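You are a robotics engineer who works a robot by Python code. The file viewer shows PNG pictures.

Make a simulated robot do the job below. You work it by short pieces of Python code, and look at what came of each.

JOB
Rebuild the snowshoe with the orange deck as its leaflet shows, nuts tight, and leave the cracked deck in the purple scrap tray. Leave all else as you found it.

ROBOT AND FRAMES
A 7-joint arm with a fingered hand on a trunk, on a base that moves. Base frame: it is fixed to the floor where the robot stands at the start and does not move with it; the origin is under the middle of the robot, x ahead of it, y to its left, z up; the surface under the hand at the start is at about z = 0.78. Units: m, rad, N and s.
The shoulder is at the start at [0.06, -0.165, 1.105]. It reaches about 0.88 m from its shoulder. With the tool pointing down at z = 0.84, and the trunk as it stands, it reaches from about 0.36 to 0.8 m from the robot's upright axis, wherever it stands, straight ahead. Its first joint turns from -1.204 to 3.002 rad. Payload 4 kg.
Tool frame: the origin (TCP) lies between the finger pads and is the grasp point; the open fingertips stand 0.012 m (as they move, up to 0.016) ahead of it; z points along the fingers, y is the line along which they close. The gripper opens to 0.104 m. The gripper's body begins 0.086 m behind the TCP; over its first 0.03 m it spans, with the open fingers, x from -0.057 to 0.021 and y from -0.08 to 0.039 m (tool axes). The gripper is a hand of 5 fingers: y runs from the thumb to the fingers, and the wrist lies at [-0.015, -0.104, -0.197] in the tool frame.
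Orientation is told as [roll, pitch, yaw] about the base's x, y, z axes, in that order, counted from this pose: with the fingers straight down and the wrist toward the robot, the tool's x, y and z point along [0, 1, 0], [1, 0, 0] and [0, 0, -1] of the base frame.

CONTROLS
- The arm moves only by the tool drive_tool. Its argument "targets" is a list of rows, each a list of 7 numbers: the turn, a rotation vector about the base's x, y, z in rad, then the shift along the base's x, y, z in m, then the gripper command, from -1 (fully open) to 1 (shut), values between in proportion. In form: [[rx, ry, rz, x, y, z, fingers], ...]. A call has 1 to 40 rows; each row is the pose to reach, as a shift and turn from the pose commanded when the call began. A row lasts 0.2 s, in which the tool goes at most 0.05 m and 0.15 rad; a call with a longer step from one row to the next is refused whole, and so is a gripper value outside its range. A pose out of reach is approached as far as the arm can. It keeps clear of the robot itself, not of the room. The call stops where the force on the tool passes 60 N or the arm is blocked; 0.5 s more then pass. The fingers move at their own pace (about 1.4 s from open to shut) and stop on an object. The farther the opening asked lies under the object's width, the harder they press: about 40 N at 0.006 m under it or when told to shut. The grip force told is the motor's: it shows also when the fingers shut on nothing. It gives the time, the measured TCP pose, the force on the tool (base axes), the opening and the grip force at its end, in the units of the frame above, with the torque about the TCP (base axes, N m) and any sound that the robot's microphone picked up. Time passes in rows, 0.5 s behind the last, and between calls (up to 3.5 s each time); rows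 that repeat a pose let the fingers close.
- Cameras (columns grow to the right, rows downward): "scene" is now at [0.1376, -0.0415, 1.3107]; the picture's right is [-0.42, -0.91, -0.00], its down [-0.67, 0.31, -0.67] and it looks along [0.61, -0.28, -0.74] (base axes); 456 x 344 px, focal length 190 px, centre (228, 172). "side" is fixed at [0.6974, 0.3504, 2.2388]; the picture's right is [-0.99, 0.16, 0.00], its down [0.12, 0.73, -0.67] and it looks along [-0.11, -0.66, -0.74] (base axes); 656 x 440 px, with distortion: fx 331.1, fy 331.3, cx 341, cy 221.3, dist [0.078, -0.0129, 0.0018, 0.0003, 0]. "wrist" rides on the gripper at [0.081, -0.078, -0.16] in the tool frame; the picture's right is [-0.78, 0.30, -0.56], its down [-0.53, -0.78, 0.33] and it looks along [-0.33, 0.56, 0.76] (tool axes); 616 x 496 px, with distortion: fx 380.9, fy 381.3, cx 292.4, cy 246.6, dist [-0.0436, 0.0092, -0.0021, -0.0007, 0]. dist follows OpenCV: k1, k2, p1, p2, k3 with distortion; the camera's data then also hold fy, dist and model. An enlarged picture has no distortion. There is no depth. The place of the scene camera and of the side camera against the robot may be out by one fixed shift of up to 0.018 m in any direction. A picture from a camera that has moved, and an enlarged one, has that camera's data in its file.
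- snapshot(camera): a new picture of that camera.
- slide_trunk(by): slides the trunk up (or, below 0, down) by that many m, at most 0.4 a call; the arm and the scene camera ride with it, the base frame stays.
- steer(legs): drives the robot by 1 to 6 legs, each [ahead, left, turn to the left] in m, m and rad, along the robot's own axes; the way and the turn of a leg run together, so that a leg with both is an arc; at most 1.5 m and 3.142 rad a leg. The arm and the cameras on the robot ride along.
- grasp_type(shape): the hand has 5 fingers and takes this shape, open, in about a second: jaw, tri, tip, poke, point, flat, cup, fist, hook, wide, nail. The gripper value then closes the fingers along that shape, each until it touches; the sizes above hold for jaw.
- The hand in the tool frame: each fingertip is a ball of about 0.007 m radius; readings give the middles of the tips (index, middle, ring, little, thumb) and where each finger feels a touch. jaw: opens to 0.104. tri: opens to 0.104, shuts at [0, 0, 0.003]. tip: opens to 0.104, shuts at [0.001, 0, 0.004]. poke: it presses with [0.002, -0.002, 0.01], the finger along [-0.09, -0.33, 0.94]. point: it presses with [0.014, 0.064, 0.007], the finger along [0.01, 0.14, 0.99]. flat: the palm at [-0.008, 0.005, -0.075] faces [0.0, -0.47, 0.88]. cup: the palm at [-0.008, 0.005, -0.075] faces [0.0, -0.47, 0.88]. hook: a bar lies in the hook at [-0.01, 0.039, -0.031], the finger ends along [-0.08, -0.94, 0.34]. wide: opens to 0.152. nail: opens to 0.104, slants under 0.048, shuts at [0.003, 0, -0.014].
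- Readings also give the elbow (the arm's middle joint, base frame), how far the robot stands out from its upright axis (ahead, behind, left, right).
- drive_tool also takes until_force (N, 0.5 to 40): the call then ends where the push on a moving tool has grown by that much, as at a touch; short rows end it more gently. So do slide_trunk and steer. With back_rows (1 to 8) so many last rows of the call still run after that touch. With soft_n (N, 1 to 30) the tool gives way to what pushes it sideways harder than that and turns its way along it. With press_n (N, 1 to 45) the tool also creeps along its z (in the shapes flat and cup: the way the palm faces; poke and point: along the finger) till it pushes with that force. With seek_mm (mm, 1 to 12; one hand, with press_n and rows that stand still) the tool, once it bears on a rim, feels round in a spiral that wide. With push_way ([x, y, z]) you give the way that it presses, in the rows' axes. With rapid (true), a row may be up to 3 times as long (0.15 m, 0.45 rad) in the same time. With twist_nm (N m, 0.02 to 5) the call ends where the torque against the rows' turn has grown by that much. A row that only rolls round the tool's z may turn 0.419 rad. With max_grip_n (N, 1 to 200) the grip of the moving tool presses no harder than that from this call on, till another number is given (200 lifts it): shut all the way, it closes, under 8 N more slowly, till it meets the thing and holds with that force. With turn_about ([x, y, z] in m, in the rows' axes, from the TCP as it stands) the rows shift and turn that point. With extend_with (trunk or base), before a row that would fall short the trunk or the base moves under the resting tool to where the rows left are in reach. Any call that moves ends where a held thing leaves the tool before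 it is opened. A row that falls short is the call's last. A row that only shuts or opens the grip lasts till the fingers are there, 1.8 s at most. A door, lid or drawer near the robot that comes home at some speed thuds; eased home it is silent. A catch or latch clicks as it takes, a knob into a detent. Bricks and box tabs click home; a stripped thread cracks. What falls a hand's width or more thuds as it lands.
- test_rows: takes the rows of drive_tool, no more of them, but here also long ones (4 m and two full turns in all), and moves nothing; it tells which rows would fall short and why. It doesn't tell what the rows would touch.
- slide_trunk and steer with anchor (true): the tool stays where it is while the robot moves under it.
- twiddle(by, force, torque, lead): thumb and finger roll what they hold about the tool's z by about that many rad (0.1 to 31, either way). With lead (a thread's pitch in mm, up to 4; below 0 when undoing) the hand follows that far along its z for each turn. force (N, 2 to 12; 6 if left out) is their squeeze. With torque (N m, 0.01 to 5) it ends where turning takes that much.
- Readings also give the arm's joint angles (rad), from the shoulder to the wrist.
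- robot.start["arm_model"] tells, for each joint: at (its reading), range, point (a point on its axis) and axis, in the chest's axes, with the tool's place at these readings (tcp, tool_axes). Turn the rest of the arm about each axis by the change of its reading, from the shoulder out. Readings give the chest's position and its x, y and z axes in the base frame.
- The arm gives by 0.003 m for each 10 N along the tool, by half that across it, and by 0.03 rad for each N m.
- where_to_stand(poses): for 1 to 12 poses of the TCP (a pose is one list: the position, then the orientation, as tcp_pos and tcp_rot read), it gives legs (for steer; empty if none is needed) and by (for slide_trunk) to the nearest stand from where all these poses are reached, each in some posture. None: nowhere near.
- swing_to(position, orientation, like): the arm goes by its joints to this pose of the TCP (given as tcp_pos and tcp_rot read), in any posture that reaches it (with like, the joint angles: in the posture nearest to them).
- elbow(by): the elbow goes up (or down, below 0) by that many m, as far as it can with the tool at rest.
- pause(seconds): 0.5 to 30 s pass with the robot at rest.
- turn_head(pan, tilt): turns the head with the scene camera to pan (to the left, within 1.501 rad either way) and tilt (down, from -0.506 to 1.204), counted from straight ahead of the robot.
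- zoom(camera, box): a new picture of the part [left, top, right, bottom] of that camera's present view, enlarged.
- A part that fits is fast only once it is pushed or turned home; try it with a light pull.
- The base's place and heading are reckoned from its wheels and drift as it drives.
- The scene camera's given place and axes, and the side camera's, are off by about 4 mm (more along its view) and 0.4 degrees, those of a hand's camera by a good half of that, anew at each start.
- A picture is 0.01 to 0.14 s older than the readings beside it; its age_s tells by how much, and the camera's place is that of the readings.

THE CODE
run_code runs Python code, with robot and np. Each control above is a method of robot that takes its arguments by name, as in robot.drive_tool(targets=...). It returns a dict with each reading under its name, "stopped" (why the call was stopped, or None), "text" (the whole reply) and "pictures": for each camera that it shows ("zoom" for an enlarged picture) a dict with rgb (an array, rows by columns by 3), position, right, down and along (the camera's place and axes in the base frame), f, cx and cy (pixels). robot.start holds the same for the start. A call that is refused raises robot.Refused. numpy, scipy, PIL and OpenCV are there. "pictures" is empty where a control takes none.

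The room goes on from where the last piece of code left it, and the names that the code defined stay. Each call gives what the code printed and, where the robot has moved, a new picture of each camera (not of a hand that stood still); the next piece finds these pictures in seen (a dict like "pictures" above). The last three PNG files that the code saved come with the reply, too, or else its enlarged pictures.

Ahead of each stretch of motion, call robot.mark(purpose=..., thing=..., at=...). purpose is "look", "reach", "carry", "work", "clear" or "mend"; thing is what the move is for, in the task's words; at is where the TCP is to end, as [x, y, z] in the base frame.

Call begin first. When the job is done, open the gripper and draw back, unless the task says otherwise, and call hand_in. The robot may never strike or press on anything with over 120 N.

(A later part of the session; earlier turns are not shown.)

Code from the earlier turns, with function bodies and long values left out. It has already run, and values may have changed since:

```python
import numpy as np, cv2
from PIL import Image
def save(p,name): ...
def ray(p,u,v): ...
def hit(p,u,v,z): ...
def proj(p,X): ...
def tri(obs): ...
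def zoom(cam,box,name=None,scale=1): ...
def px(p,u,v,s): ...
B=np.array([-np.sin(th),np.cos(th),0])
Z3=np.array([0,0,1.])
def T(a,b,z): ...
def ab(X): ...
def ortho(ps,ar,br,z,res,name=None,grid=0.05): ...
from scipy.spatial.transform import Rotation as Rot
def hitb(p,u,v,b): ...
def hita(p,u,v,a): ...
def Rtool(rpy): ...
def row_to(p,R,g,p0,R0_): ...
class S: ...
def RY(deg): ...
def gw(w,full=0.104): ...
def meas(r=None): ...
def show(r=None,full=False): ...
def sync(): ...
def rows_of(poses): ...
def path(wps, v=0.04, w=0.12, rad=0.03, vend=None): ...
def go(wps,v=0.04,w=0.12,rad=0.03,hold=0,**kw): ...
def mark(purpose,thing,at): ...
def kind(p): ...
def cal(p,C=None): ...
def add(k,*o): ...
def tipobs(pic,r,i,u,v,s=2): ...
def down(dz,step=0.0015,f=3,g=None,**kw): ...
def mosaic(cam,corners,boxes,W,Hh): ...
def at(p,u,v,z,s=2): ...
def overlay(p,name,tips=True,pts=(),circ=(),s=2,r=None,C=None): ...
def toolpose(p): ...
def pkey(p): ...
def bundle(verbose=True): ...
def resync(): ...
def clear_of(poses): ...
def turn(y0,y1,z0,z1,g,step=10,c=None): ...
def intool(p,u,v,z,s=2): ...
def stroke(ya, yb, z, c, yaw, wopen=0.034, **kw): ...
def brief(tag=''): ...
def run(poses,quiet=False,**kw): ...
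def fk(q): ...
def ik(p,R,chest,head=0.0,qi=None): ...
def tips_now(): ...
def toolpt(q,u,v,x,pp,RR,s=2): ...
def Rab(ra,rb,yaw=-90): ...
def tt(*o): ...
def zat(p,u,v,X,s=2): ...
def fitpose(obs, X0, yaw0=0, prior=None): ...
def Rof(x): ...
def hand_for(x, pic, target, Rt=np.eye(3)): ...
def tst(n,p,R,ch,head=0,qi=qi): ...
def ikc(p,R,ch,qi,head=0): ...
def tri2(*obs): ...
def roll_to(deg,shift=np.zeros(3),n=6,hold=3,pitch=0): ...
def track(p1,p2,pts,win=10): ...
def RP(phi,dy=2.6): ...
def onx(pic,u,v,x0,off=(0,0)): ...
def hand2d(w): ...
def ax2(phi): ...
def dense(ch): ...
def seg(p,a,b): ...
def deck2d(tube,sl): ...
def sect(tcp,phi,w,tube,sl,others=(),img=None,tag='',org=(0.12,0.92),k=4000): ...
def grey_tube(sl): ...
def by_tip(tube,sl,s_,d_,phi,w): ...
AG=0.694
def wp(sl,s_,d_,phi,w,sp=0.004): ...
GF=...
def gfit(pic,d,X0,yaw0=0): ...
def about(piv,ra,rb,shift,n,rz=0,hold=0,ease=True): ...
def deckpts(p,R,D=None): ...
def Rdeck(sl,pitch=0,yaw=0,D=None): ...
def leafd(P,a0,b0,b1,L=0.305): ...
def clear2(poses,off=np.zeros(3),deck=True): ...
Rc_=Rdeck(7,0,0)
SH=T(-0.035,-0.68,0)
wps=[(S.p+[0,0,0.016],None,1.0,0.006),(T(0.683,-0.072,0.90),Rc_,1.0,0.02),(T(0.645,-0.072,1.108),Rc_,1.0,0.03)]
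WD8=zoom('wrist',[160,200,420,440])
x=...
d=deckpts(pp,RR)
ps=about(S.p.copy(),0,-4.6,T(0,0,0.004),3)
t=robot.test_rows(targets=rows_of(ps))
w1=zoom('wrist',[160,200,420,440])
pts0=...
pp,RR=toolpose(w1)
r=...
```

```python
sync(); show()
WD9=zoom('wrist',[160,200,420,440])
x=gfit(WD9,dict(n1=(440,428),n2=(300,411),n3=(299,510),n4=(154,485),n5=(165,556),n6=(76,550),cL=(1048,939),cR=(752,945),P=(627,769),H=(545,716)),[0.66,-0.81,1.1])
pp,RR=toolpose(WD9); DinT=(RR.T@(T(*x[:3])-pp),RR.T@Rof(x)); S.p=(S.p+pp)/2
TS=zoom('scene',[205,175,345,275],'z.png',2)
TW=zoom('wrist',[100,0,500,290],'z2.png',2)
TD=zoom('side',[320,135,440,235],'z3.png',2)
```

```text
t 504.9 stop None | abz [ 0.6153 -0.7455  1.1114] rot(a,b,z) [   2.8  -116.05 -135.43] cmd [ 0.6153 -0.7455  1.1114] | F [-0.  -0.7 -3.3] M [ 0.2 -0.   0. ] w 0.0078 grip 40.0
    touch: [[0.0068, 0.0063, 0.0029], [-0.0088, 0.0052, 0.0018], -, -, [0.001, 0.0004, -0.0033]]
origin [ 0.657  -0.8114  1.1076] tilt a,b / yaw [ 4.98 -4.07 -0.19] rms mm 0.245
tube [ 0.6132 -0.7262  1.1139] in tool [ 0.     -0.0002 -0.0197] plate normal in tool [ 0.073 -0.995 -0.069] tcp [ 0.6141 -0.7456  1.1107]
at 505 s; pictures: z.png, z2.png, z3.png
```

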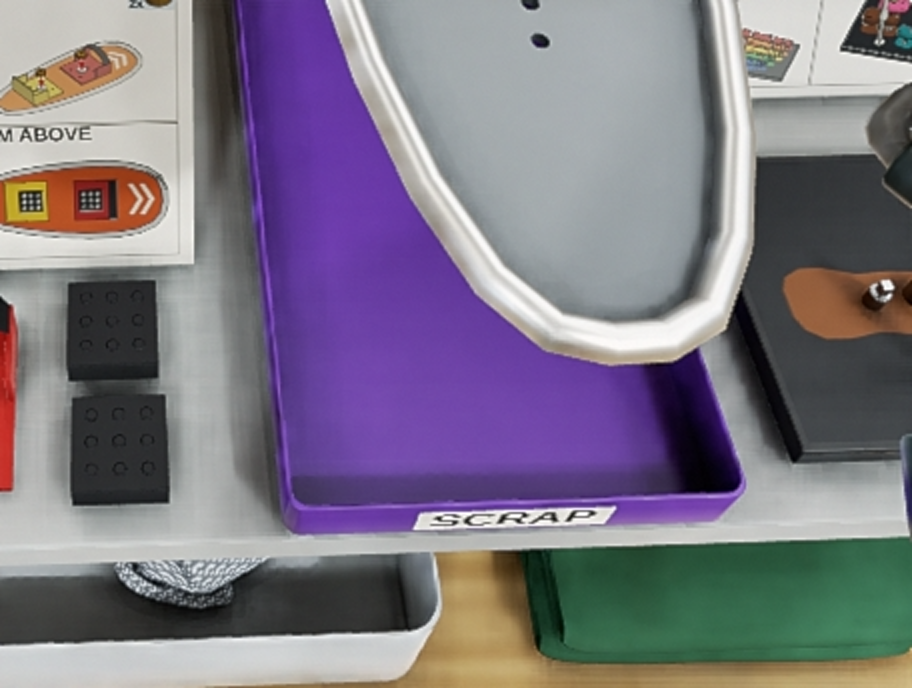

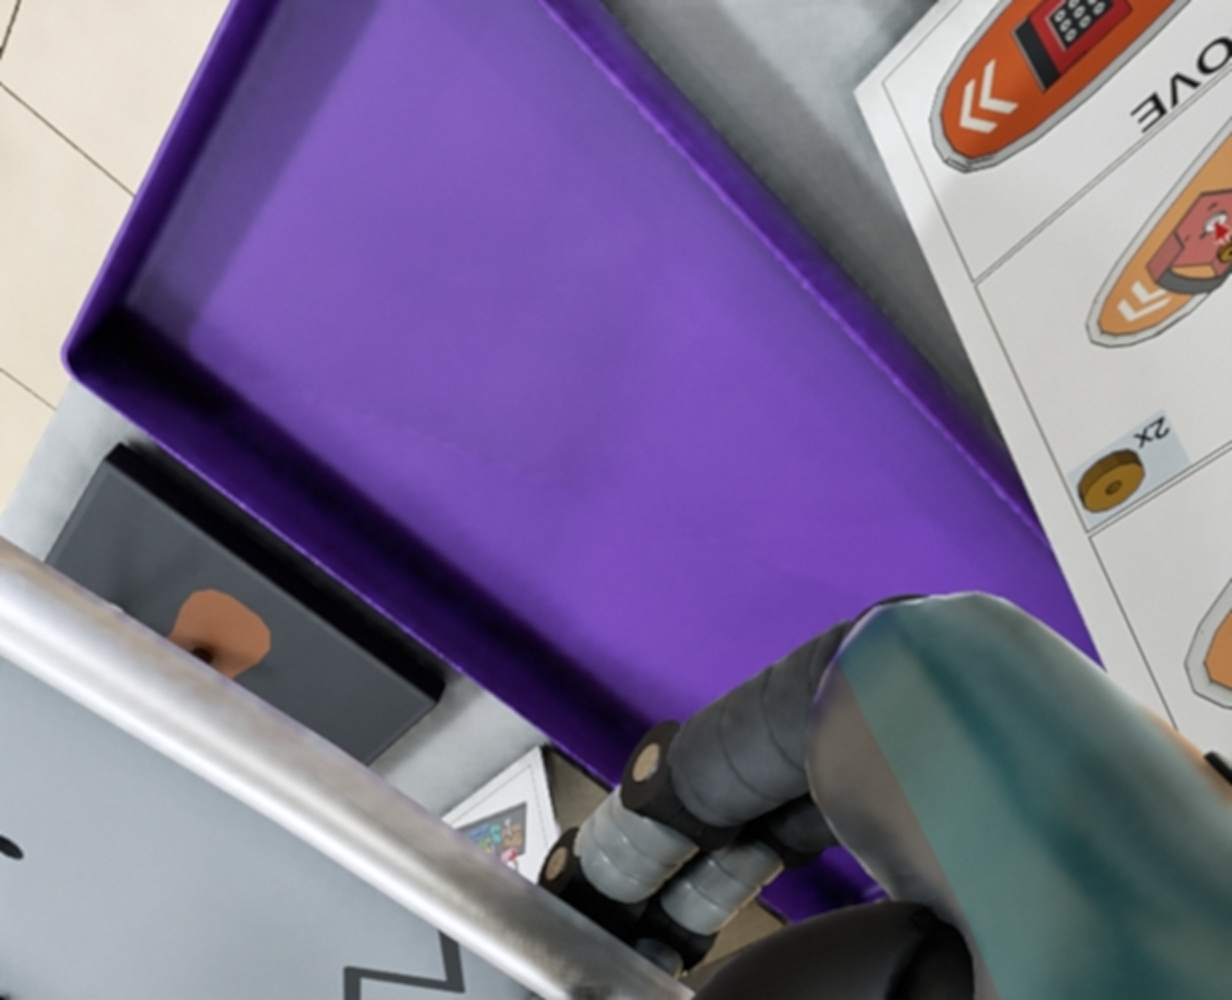

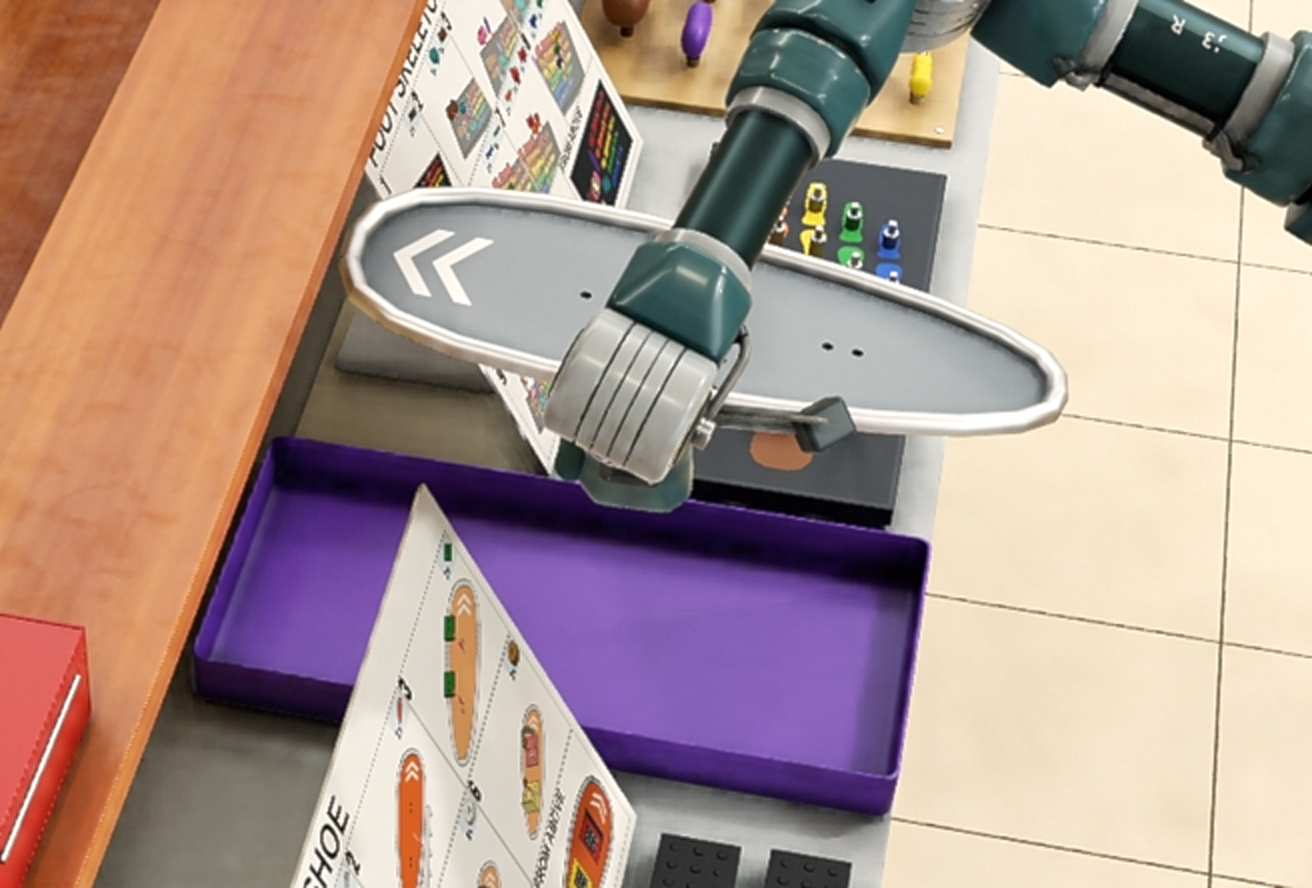

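```python
f=lambda *a:np.round(at(*a),4)
print('scene: leaf1 foot',f(TS,193,264,0.7835),'pads',f(TS,112,322,0.803),f(TS,119,440,0.803),'board',f(TS,794,462,0.7815))
print('scene tray top: NL',f(TS,289,506,0.819),'NR',f(TS,749,494,0.819),'left far',f(TS,240,50,0.819),'right',f(TS,700,350,0.819),'bottom NL',f(TS,284,535,0.7815))
print('wrist: leaf1 foot',f(TW,856,93,0.7835),'leaf2 foot',f(TW,541,746,0.7835),'board',f(TW,121,444,0.7815))
print('wrist tray top: NR',f(TW,58,362,0.819),'R',f(TW,545,742,0.819),f(TW,790,920,0.819),'L',f(TW,545,0,0.819),f(TW,1035,525,0.819),'N',f(TW,235,0,0.819))
print('tri leaf1 foot',np.round(ab(tri2((TS,193,264),(TW,856,93))),4),'tray NR',np.round(ab(tri2((TS,749,494),(TW,58,362))),4))
print('side: deck holes',f(TD,586,294,1.109),f(TD,827,346,1.098), 'model',[np.round(ab(T(*x[:3])+Rof(x)@T(*GF[k])),4) for k in('P','RH')])
```

```text
scene: leaf1 foot [ 0.6007 -0.6905  0.7835] pads [ 0.5536 -0.6409  0.803 ] [ 0.4844 -0.6436  0.803 ] board [ 0.4676 -1.0116  0.7815]
scene tray top: NL [ 0.4406 -0.729   0.819 ] NR [ 0.4382 -0.9627  0.819 ] left far [ 0.7399 -0.7292  0.819 ] right [ 0.5166 -0.9639  0.819 ] bottom NL [ 0.4392 -0.7292  0.7815]
wrist: leaf1 foot [ 0.5986 -0.6912  0.7835] leaf2 foot [ 0.7123 -1.0055  0.7835] board [ 0.4639 -1.013   0.7815]
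wrist tray top: NR [ 0.4349 -0.9614  0.819 ] R [ 0.6966 -0.9683  0.819 ] [ 0.8681 -0.9652  0.819 ] L [ 0.5088 -0.7294  0.819 ] [ 0.7478 -0.731   0.819 ] N [ 0.4361 -0.7959  0.819 ]
tri leaf1 foot [ 0.5978 -0.6902  0.7884] tray NR [ 0.4362 -0.9599  0.8222]
side: deck holes [ 0.6744 -0.8151  1.109 ] [ 0.5268 -0.8132  1.098 ] model [array([ 0.6749, -0.8115,  1.1089]), array([ 0.5273, -0.8105,  1.0984])]
at 505 s; pictures: none, as the robot has not moved
```

```python
OFF=np.array([0,0.005,0])
LOW=np.array([-0.949,0.792]); WW=0.1725
def tray_tube(sl): s=np.radians(sl); return LOW+WW*np.array([np.cos(s),np.sin(s)])
WALL=[('wall',(-0.7315,0.7815),(-0.7315,0.8175),0.0015)]
SEQT=[(45,0.022,0.0135,41,0.010),(38,0.019,0.0135,37,0.014),(30,0.013,0.0135,35,0.018),(22,0.006,0.014,33,0.024),(15,0.0,0.0145,31,0.028),(10,-0.005,0.0135,27,0.030),(6,-0.0115,0.0085,18,0.030),(2,-0.0155,0.0,12,0.028)]
AT=0.682; ims=[]; poses=[]
for sl,s_,d_,phi,w in SEQT:
    tb=tray_tube(sl); tcp=by_tip(tb,sl,s_,d_,phi,w); im=np.full((300,460,3),255,np.uint8)
    res=sect(tcp,phi,w,tb,sl,WALL,im,str((sl,phi,w)),org=(-0.67,max(0.92,tb[1]+0.05)),k=2000); ims.append(im)
    p=T(AT,*tcp); poses.append((p,RP(phi),gw(w)))
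    print(sl,phi,np.round(tcp,4),np.round(tb,3),{k:float(v) for k,v in res.items()},clear2([poses[-1]],OFF,False)['leaf1'])
Image.fromarray(np.vstack([np.hstack(ims[:2]),np.hstack(ims[2:4]),np.hstack(ims[4:6]),np.hstack(ims[6:8])])).save('z.png')
# mean of the two rocking states
Dm=(DinT[0].copy(),DinT[1].copy())
Rr=Rot.from_rotvec(np.radians(2.1)*(DinT[1]@B)).as_matrix(); piv=np.array([0,0.003,0.0]); Dm=(piv+Rr@(DinT[0]-piv),Rr@DinT[1]); print(Dm[1]@Z3)
R45=Rdeck(45,0,0,Dm); print(np.round(np.degrees(Rot.from_matrix(R45@RP(41).T).as_rotvec()),2))
d=deckpts(T(AT,-0.84,0.90),R45,Dm); print(d.min(0),d.max(0))
```

```text
45 41 [-0.8395  0.8997] [-0.827  0.914] {'mid-tube': 7.9, 'mid-plate': 0.5, 'table': 100.4, 'wall': 95.0, 'idx-tube': 2.9, 'idx-plate': 0.5, 'thumb-tube': 3.6, 'thumb-plate': 4.7} (0.049, 'bk2', 0)
38 37 [-0.8286  0.8873] [-0.813  0.898] {'mid-tube': 4.2, 'mid-plate': 0.5, 'table': 87.4, 'wall': 80.5, 'idx-tube': -0.8, 'idx-plate': 0.3, 'thumb-tube': 10.7, 'thumb-plate': 8.0} (0.045, 'bk2', 0)
30 35 [-0.8151  0.8723] [-0.8    0.878] {'mid-tube': 0.8, 'mid-plate': 0.5, 'table': 71.6, 'wall': 61.2, 'idx-tube': -2.8, 'idx-plate': -1.8, 'thumb-tube': 14.6, 'thumb-plate': 10.2} (0.035, 'bk1', 0)
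22 33 [-0.8034  0.8547] [-0.789  0.857] {'mid-tube': -0.4, 'mid-plate': 0.6, 'table': 52.9, 'wall': 39.5, 'idx-tube': -2.5, 'idx-plate': -1.3, 'thumb-tube': 18.0, 'thumb-plate': 11.9} (0.026, 'bk1', 0)
15 31 [-0.7948  0.8364] [-0.782  0.837] {'mid-tube': 0.2, 'mid-plate': 1.3, 'table': 34.1, 'wall': 19.6, 'idx-tube': -0.9, 'idx-plate': 0.5, 'thumb-tube': 18.9, 'thumb-plate': 10.5} (0.022, 'bk1', 0)
10 27 [-0.7899  0.8225] [-0.779  0.822] {'mid-tube': 0.4, 'mid-plate': 1.7, 'table': 21.0, 'wall': 7.8, 'idx-tube': -0.0, 'idx-plate': 1.7, 'thumb-tube': 18.7, 'thumb-plate': 7.7} (0.024, 'bk0', 0)
6 18 [-0.785   0.8128] [-0.777  0.81 ] {'mid-tube': 0.3, 'mid-plate': 3.3, 'table': 14.3, 'wall': 3.5, 'idx-tube': 0.3, 'idx-plate': 3.3, 'thumb-tube': 16.1, 'thumb-plate': 3.9} (0.032, 'kn0', 0)
2 12 [-0.7809  0.8063] [-0.777  0.798] {'mid-tube': 1.5, 'mid-plate': 7.0, 'table': 10.1, 'wall': 1.0, 'idx-tube': 1.5, 'idx-plate': 7.0, 'thumb-tube': 13.1, 'thumb-plate': 4.6} (0.036, 'kn0', 0)
[ 0.03622378 -0.99706037 -0.0675163 ]
[-0.25 -0.18  0.59]
[ 0.45933404 -0.94877344  0.79340324] [ 0.88783404 -0.82644397  0.91573271]
at 505 s; pictures: z.png
```

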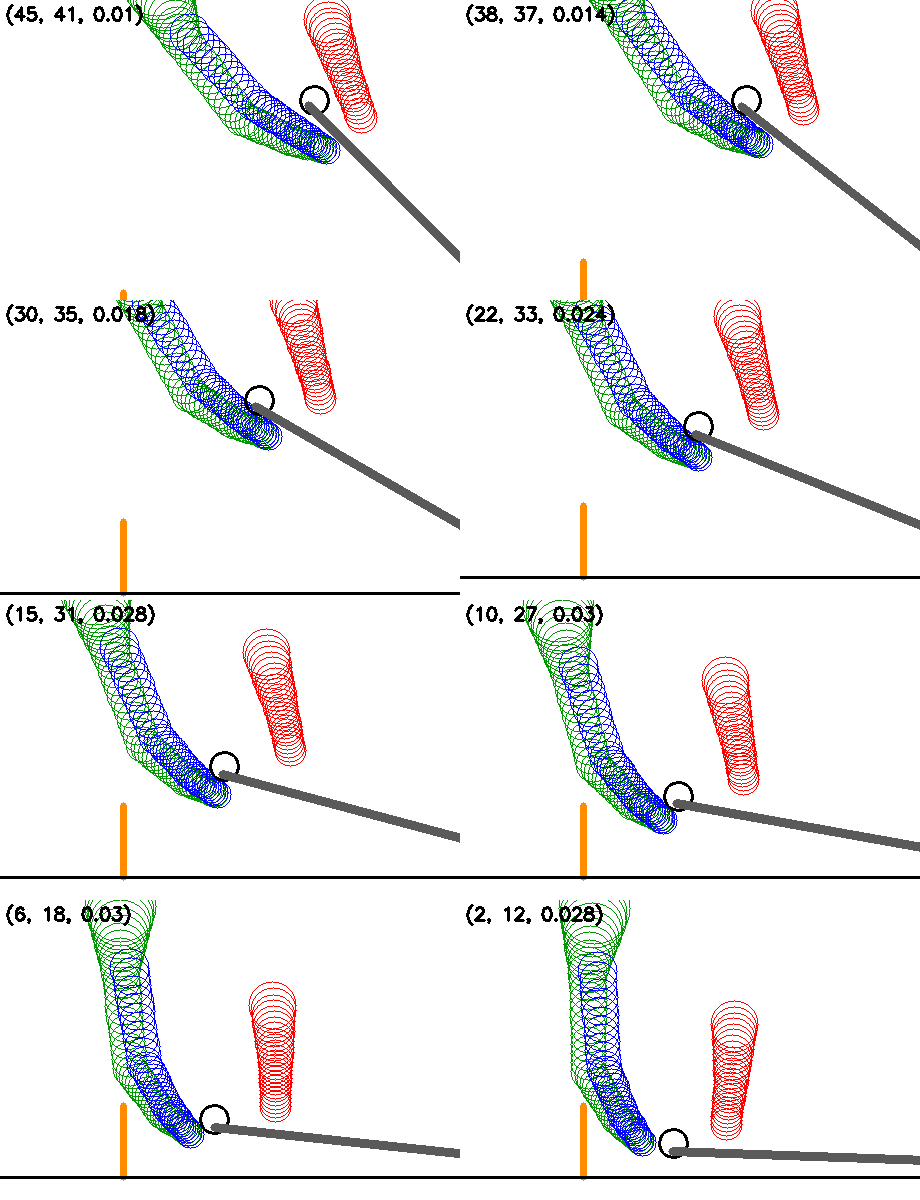

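```python
DinT=Dm
mark('carry','cracked grey deck',T(AT,-0.8385,0.899))
wps=[(T(0.618,-0.80,1.09),Rdeck(18),1.0),(T(0.655,-0.842,1.03),Rdeck(42),1.0),(T(AT,-0.839,0.97),R45,1.0),(T(AT,-0.8385,0.912),R45,1.0,0.018)]
ps=path(wps,v=0.03,w=0.09,rad=0.03); print(len(ps),clear2(ps,OFF))
t=robot.test_rows(targets=rows_of(ps)); print(t['text'].split('\n')[0])
if 'every row' in t['text']:
    r=run(ps)
    if not r['stopped']:
        r=down(0.02,step=0.003,f=1.6); print(r['joint angles'])
    WD10=zoom('wrist',[160,200,420,440],'z.png',2)
    TS=zoom('scene',[205,150,365,270],'z2.png',2)
    TD=zoom('side',[320,150,440,235],'z3.png',2)
```

```text
14 {'leaf1': (0.047, 'bk2', 13), 'leaf2': (0.054, 'deck', 8), 'counter': (0.031, 'deck', 0), 'panel': (0.035, 'deck', 11)}
every row is in reach
t 508.1 stop None | abz [ 0.6832 -0.8399  0.9098] rot(a,b,z) [   2.11  -62.42 -165.6 ] cmd [ 0.682  -0.8385  0.912 ] | F [ 0.1 -0.2 -3.2] M [ 0.15 -0.    0.02] w 0.0077 grip 40.2
    touch: [[0.007, 0.0062, 0.0029], [-0.0094, 0.0049, 0.0025], -, -, [0.0011, -0.0002, -0.0013]]
    joints allow a turn about the tool's z of: [0.349, -5.585]
t 509.8 stop None | abz [ 0.6809 -0.8396  0.8922] rot(a,b,z) [   2.36  -62.09 -165.5 ] cmd [ 0.682  -0.8385  0.892 ] | F [-0.1 -0.3 -1. ] M [ 0.04 -0.03  0.03] w 0.0077 grip 40.2
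    touch: [[0.0075, 0.0065, 0.002], [-0.0095, 0.0052, 0.0023], -, -, [0.0005, -0.0004, -0.0011]]
    joints allow a turn about the tool's z of: [0.349, -5.585]
[1.651, 0.995, -2.121, 1.456, -1.529, 1.145, 2.36]
at 510 s; pictures: scene, wrist, side, z.png, z2.png, z3.png
```

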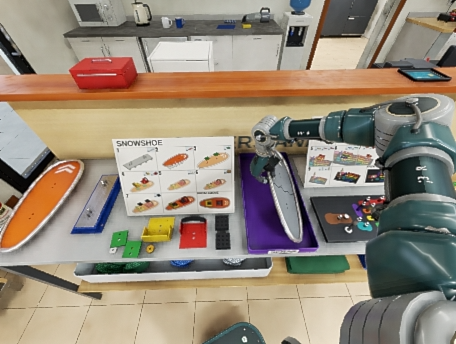

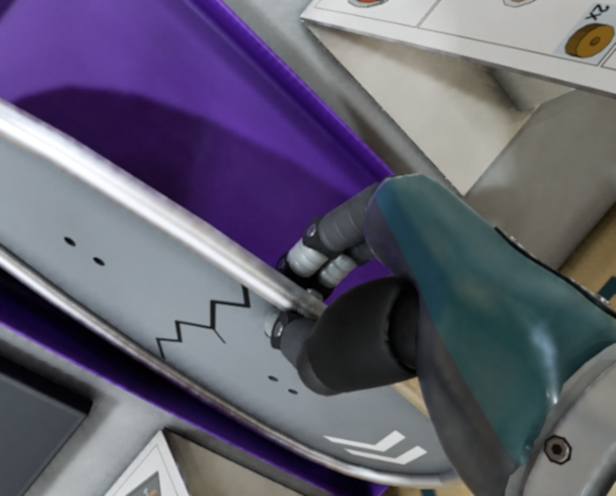

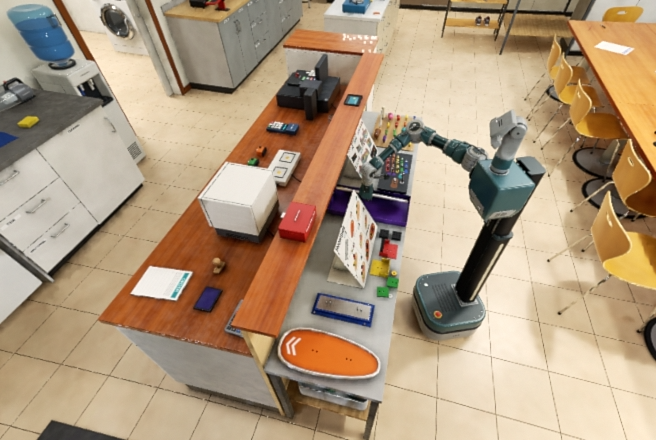

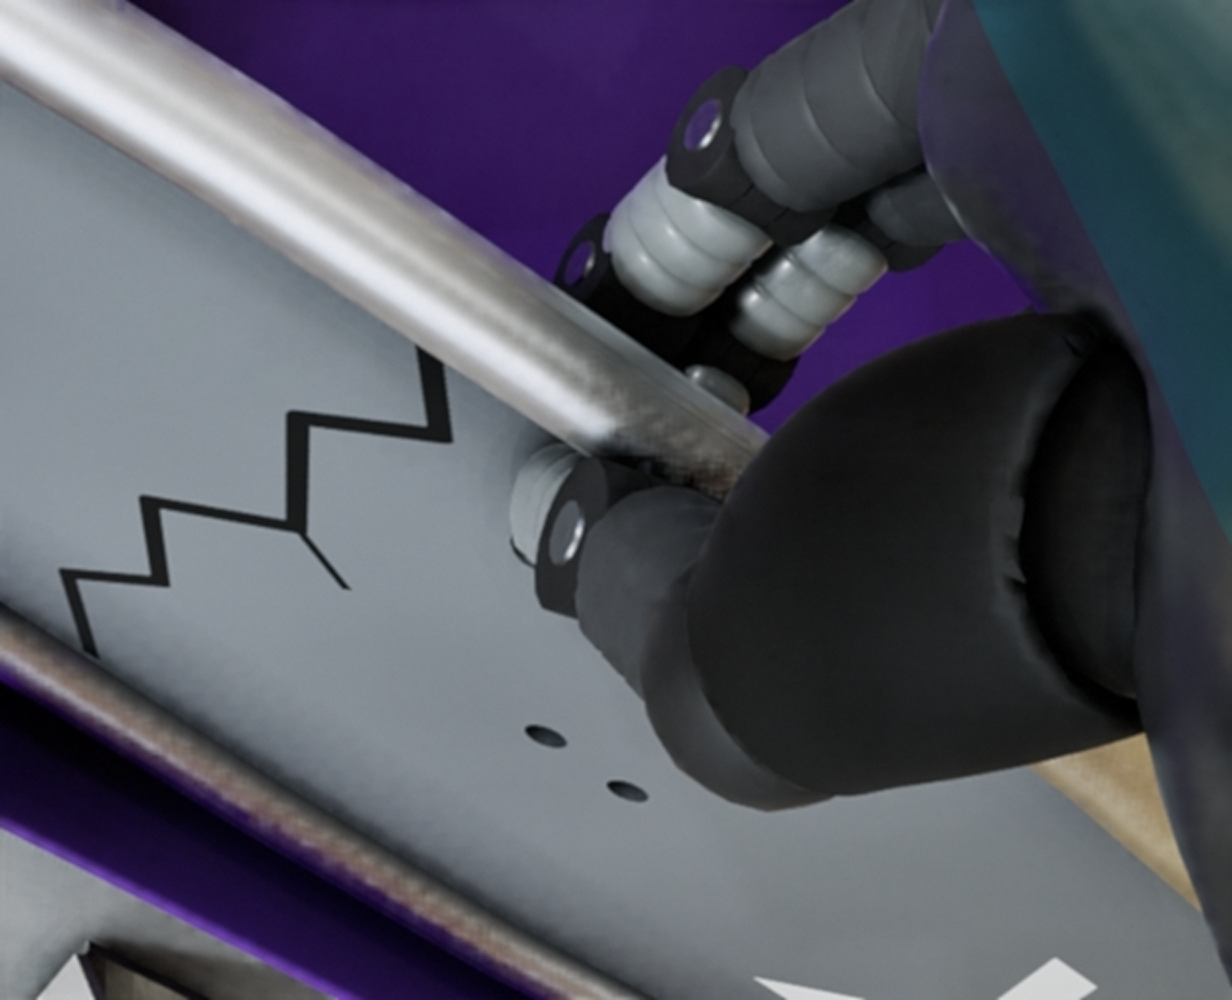

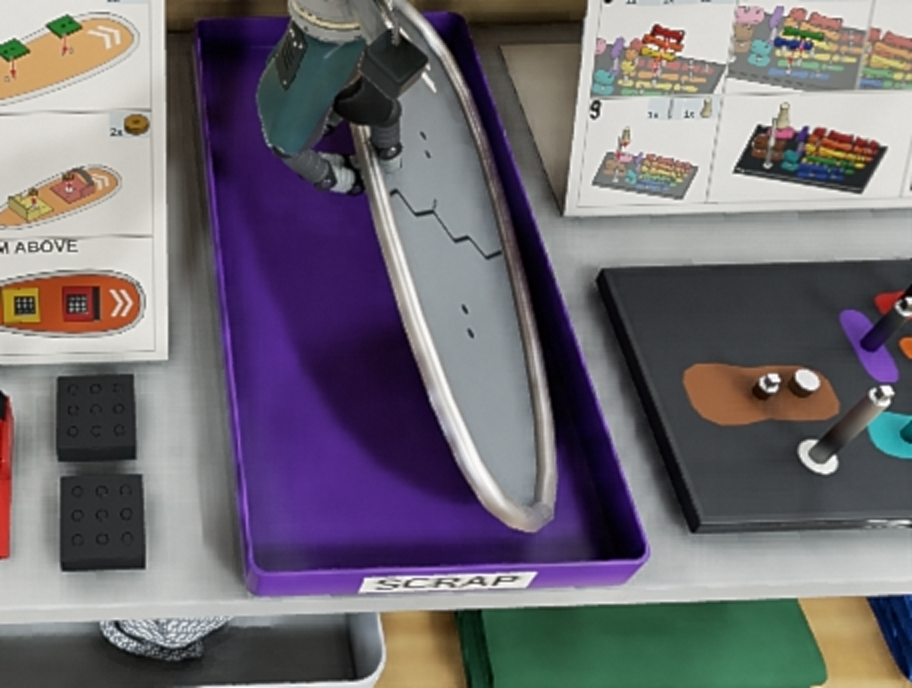

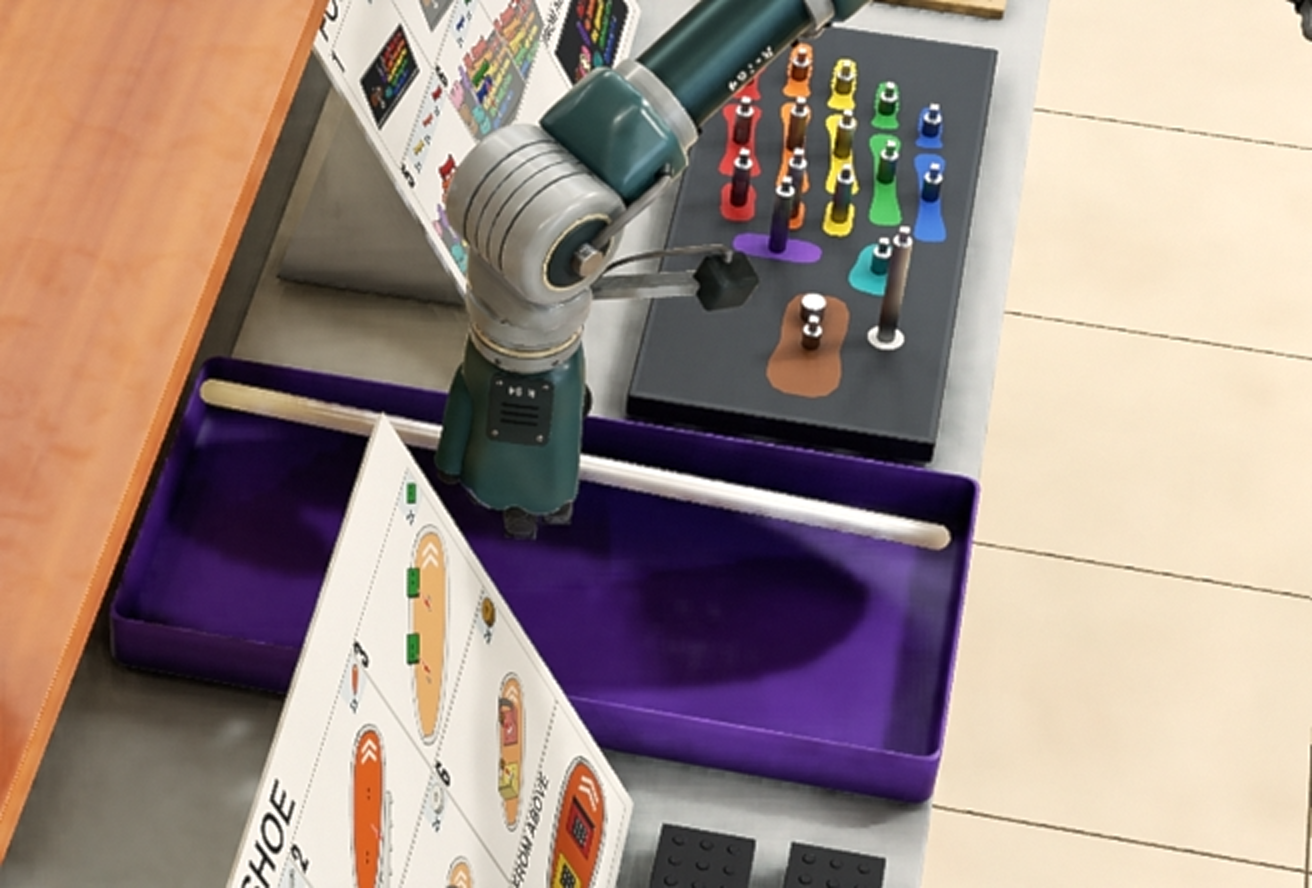

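```python
WD10=zoom('wrist',[160,200,420,440])
x=gfit(WD10,dict(n1=(439,432),n2=(298,419),n3=(296,526),n4=(150,503),n5=(158,580),n6=(70,575),cL=(1056,958),cR=(754,977),P=(628,791),H=(546,736)),[0.72,-0.89,0.85])
pp,RR=toolpose(WD10); Dn=(RR.T@(T(*x[:3])-pp),RR.T@Rof(x)); d=deckpts(pp,RR,Dn); print(np.round(d,4)[[0,6,7,8,9,10,11,12,13,14,15,24]])
print('far wall',f(TS,210,20,0.819),f(TS,455,14,0.819),'near',f(TS,260,571,0.819),f(TS,640,563,0.819),'right',f(TS,560,265,0.819),'left',f(TS,222,300,0.819))
```

```text
origin [ 0.7227 -0.8896  0.8496] tilt a,b / yaw [42.92 -2.75 -0.39] rms mm 0.228
tube [ 0.678  -0.8275  0.9075] in tool [ 0.0002  0.0002 -0.0201] plate normal in tool [ 0.083 -0.991 -0.106] tcp [ 0.6791 -0.8408  0.8924]
[[ 0.8852 -0.8946  0.8574]
 [ 0.846  -0.8439  0.9022]
 [ 0.8474 -0.9435  0.8096]
 [ 0.8039 -0.8331  0.9097]
 [ 0.8056 -0.9525  0.7987]
 [ 0.7439 -0.8281  0.9108]
 [ 0.7457 -0.9548  0.793 ]
 [ 0.684  -0.8276  0.9078]
 [ 0.6858 -0.9528  0.7913]
 [ 0.6241 -0.8303  0.9017]
 [ 0.6258 -0.9474  0.7927]
 [ 0.4571 -0.8851  0.8407]]
far wall [ 0.9117 -0.7453  0.819 ] [ 0.9106 -0.9591  0.819 ] near [ 0.4408 -0.7349  0.819 ] [ 0.4372 -0.9551  0.819 ] right [ 0.6454 -0.9713  0.819 ] left [ 0.6255 -0.7297  0.819 ]
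at 510 s; pictures: 509_zoom.png
```

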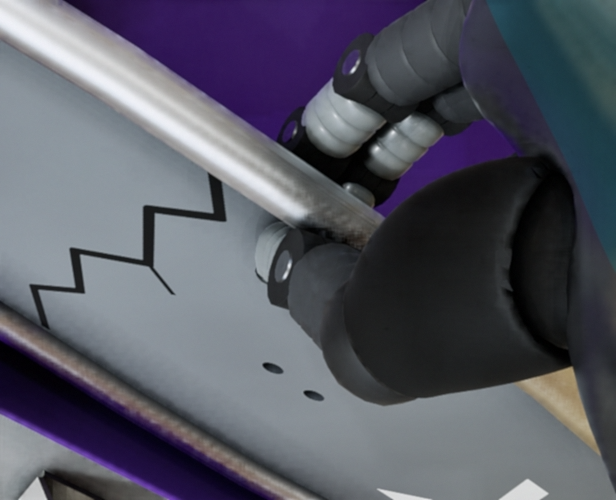

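```python
LOW=np.array([-0.953,0.7913]); cor=S.p-pp; print(ab(cor))
SEQT=[(42,0.021,0.0135,41,0.012),(37,0.019,0.0135,37,0.016),(30,0.013,0.0135,35,0.020),(22,0.006,0.0145,33,0.024),(15,0.0,0.0145,31,0.028),(10,-0.005,0.0135,27,0.032),(6,-0.0115,0.0085,19,0.032),(2.5,-0.016,0.0,13,0.032)]
wps=[]
for sl,s_,d_,phi,w in SEQT:
    tcp=by_tip(tray_tube(sl),sl,s_,d_,phi,w); wps.append((T(0.680,*tcp)+cor*0.7,RP(phi),gw(w),0.009 if sl>12 else 0.005))
ps=path(wps,w=0.06,rad=0.004)
# keep opening steps at 4 mm or more
gl=None; out=[]
for p,R,g in ps:
    w=max(0.012,(1-g)/2*0.104); w=0.012+0.004*round((w-0.012)/0.004); out.append((p,R,gw(w)))
ps=out; print(len(ps),clear2(ps,OFF,False))
t=robot.test_rows(targets=rows_of(ps)); print(t['text'].split('\n')[0])
if 'every row' in t['text']:
    r=run(ps)
    WD11=zoom('wrist',[160,200,420,440],'z.png',2)
    TS=zoom('scene',[205,150,365,270],'z2.png',2)
    TD=zoom('side',[320,150,440,235],'z3.png',2)
```

```text
[ 0.00293353  0.00230611 -0.00042295]
17 {'leaf1': (0.025, 'bk1', 8), 'leaf2': (0.151, 'wrist', 16), 'counter': (0.071, 'wrist', 0), 'panel': (0.168, 'wrist', 16)}
every row is in reach
t 513.7 stop None | abz [ 0.6826 -0.7865  0.8071] rot(a,b,z) [   0.63  -19.82 -176.29] cmd [ 0.6821 -0.7847  0.8077] | F [-0.7 -1.7 -0.4] M [ 0.03 -0.04  0.03] w 0.0333 grip 0.0
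    touch: [[0.0085, 0.019, 0.0007], [-0.009, 0.0556, -0.0266], -, -, [0.0025, -0.0261, 0.011]]
    joints allow a turn about the tool's z of: [0.349, -5.411]
at 514 s; pictures: scene, wrist, side, z.png, z2.png, z3.png
```

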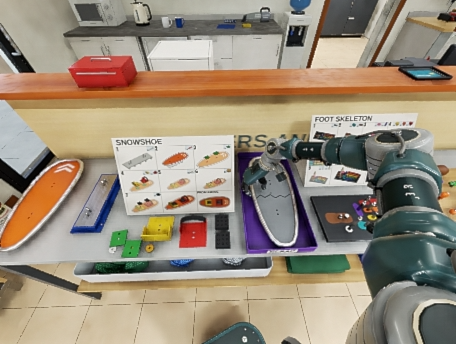

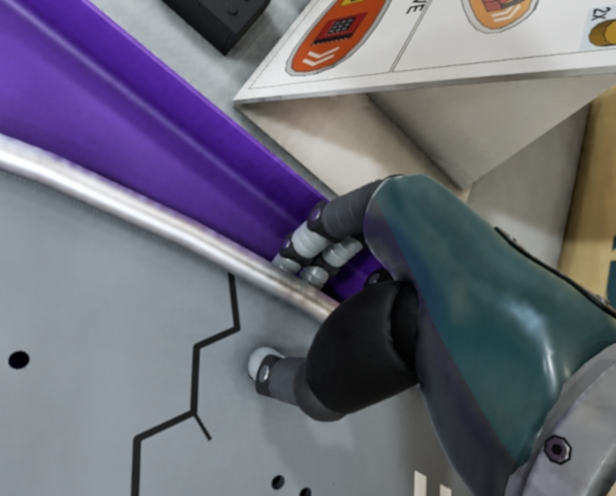

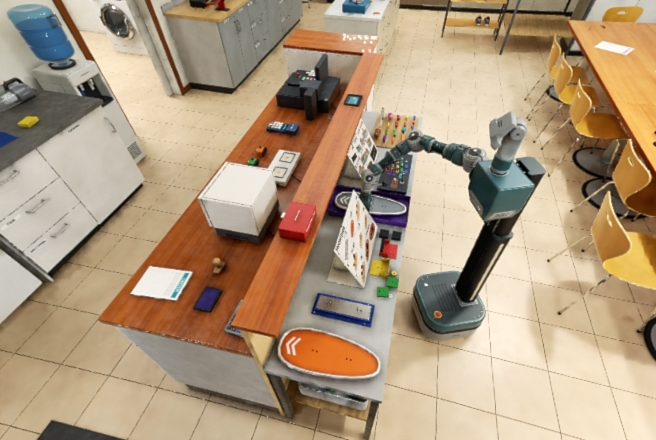

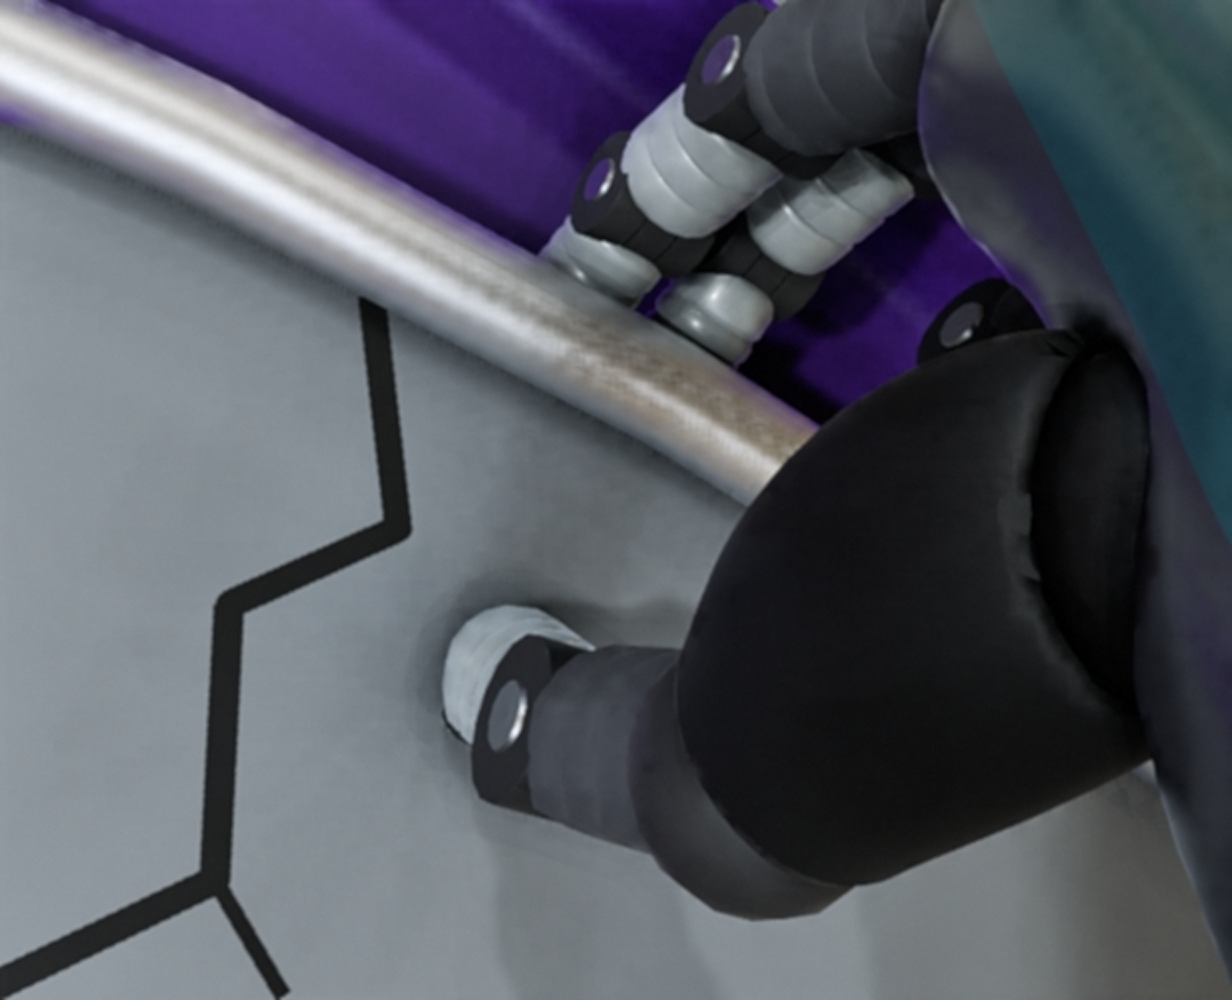

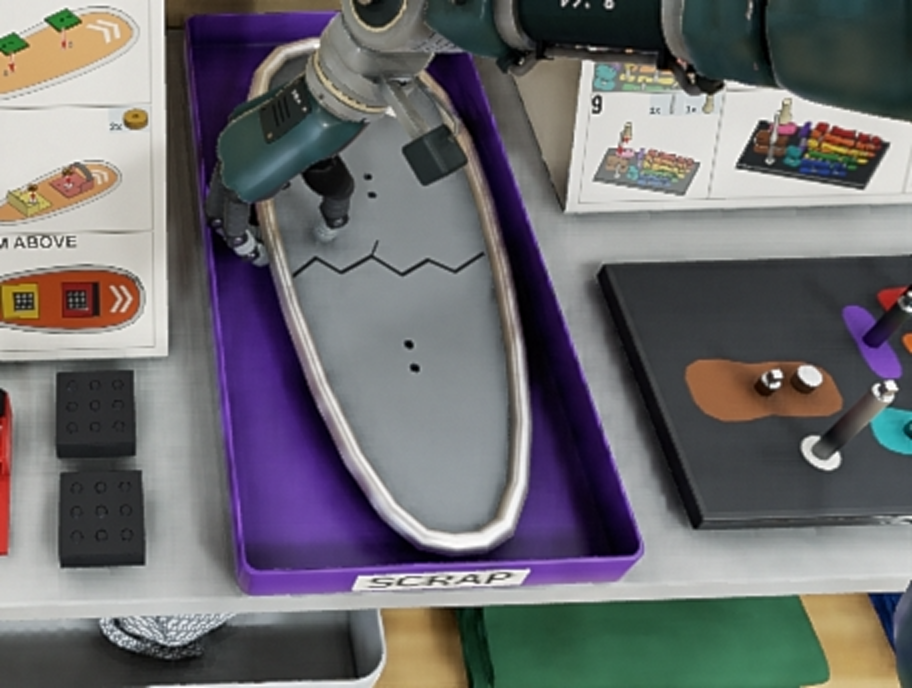

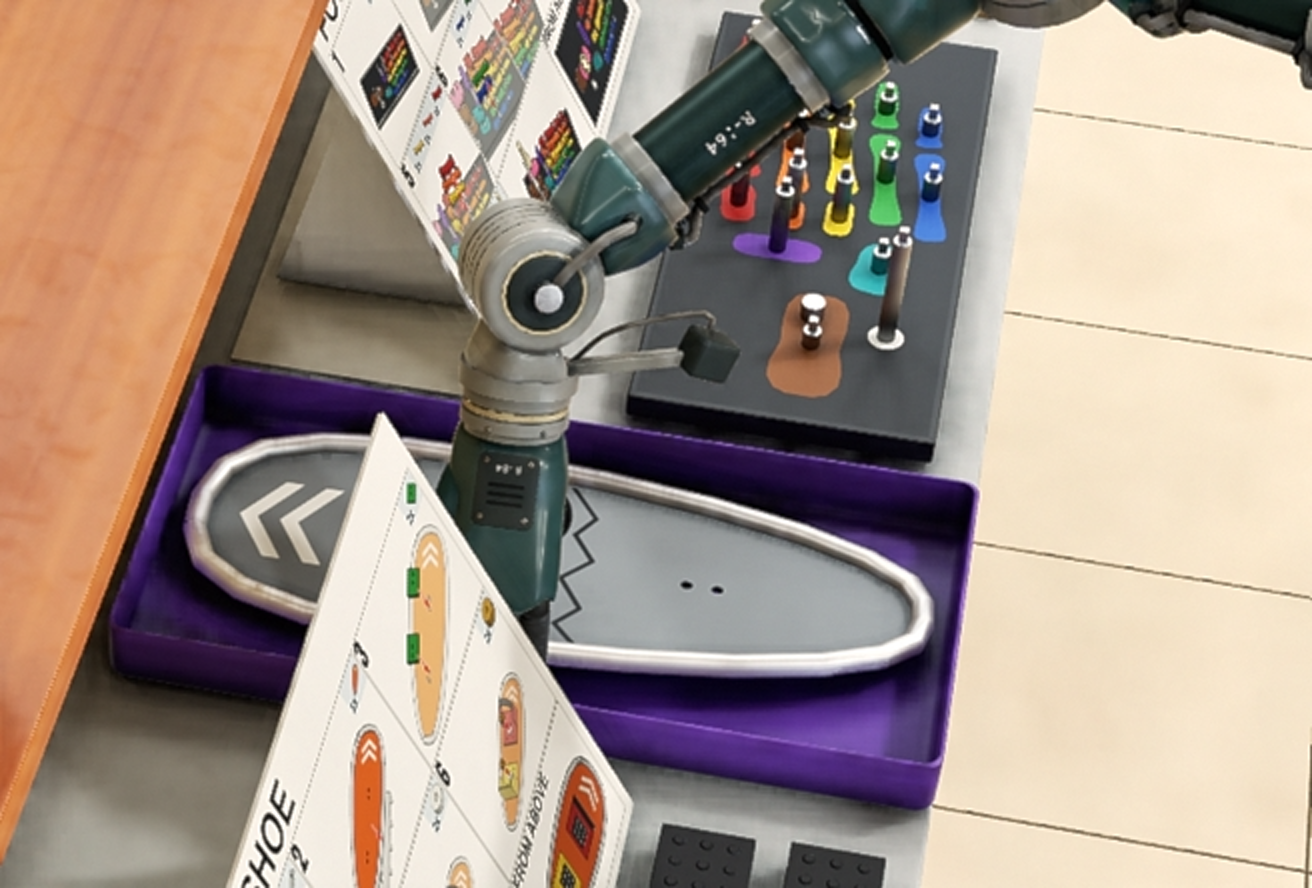

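```python
WD11=zoom('wrist',[160,200,420,440])
x=fitpose([(WD11,u,v,2,GF[k]) for k,(u,v) in dict(n1=(398,528),n2=(228,603),n3=(216,882)).items()]+[(TS,u,v,2,GF[k]) for k,(u,v) in dict(P=(368,177),H=(372,195),RH=(408,345),RP=(415,368),n3=(373,256),n1=(316,258),n6=(455,270)).items()],[0.72,-0.86,0.80])
pp,RR=toolpose(WD11); tb=T(*x[:3])+Rof(x)@T(AG-0.7378,0.0854,0.002); print('tube',np.round(ab(tb),4),np.round(RR.T@(tb-pp),4),'tcp',np.round(ab(pp),4),S.r['fingertips'])
print('walls',f(TS,252,571,0.819),f(TS,213,300,0.819),f(TS,196,17,0.819))
```

```text
origin [ 0.7251 -0.8555  0.7995] tilt a,b / yaw [ 5.01 -0.8   0.77] rms mm 0.276
tube [ 0.6801 -0.7711  0.8083] [ 0.0013  0.0145 -0.0037] tcp [ 0.6821 -0.7861  0.8079] [[0.0089, 0.0243, 0.005], [-0.0091, 0.0244, 0.0038], [-0.0243, -0.0067, -0.0559], [-0.0364, -0.0088, -0.0613], [-0.0007, -0.0243, 0.0026]]
walls [ 0.4389 -0.73    0.819 ] [ 0.6223 -0.7232  0.819 ] [ 0.9107 -0.733   0.819 ]
at 514 s; pictures: 516_zoom.png
```

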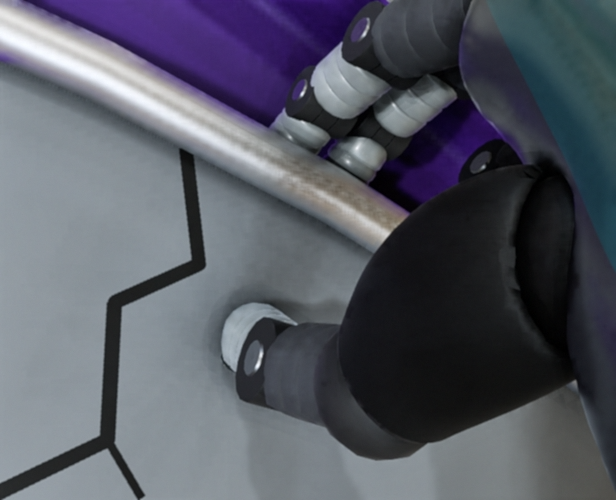

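```python
p0=S.p.copy()
mark('clear','cracked grey deck',T(0.56,-0.80,0.98))
r=run([(p0+T(0,-0.001,0.002),RP(11),gw(0.045)),(p0+T(0,-0.001,0.005),RP(8),gw(0.056)),(p0+T(0,-0.001,0.008),RP(7),gw(0.056)),(p0+T(0,-0.001,0.016),RP(7),gw(0.056)),(p0+T(0,-0.002,0.03),RP(7),gw(0.056))],until_force=5)
if not r['stopped'] and not any(r['touch'] or []):
    ps=path([(T(0.665,-0.81,0.885),RP(12),gw(0.05)),(T(0.55,-0.80,0.98),RP(28),gw(0.032))],v=0.035); print(clear2(ps,OFF,False))
    t=robot.test_rows(targets=rows_of(ps)); print(t['text'].split('\n')[0])
    if 'every row' in t['text']: r=run(ps); print(r['joint angles'])
TS=zoom('scene',[205,150,365,270],'z2.png',2)
OS=zoom('scene',[0,150,130,260],'z.png',2)
```

```text
t 515.8 stop None | abz [ 0.6827 -0.7875  0.8369] rot(a,b,z) [   0.33  -10.81 -177.07] cmd [ 0.6821 -0.7867  0.8377] | F [-0.  -0.4 -0.5] M [ 0.01  0.01 -0.01] w 0.0543 grip 0.1
    joints allow a turn about the tool's z of: [0.524, -5.236]
Traceback (most recent call last):
  File "code135", line 4, in <module>
    if not r['stopped'] and not any(r['touch'] or []):
                                    ~^^^^^^^^^
KeyError: 'touch'
at 516 s; pictures: scene, wrist, side
```

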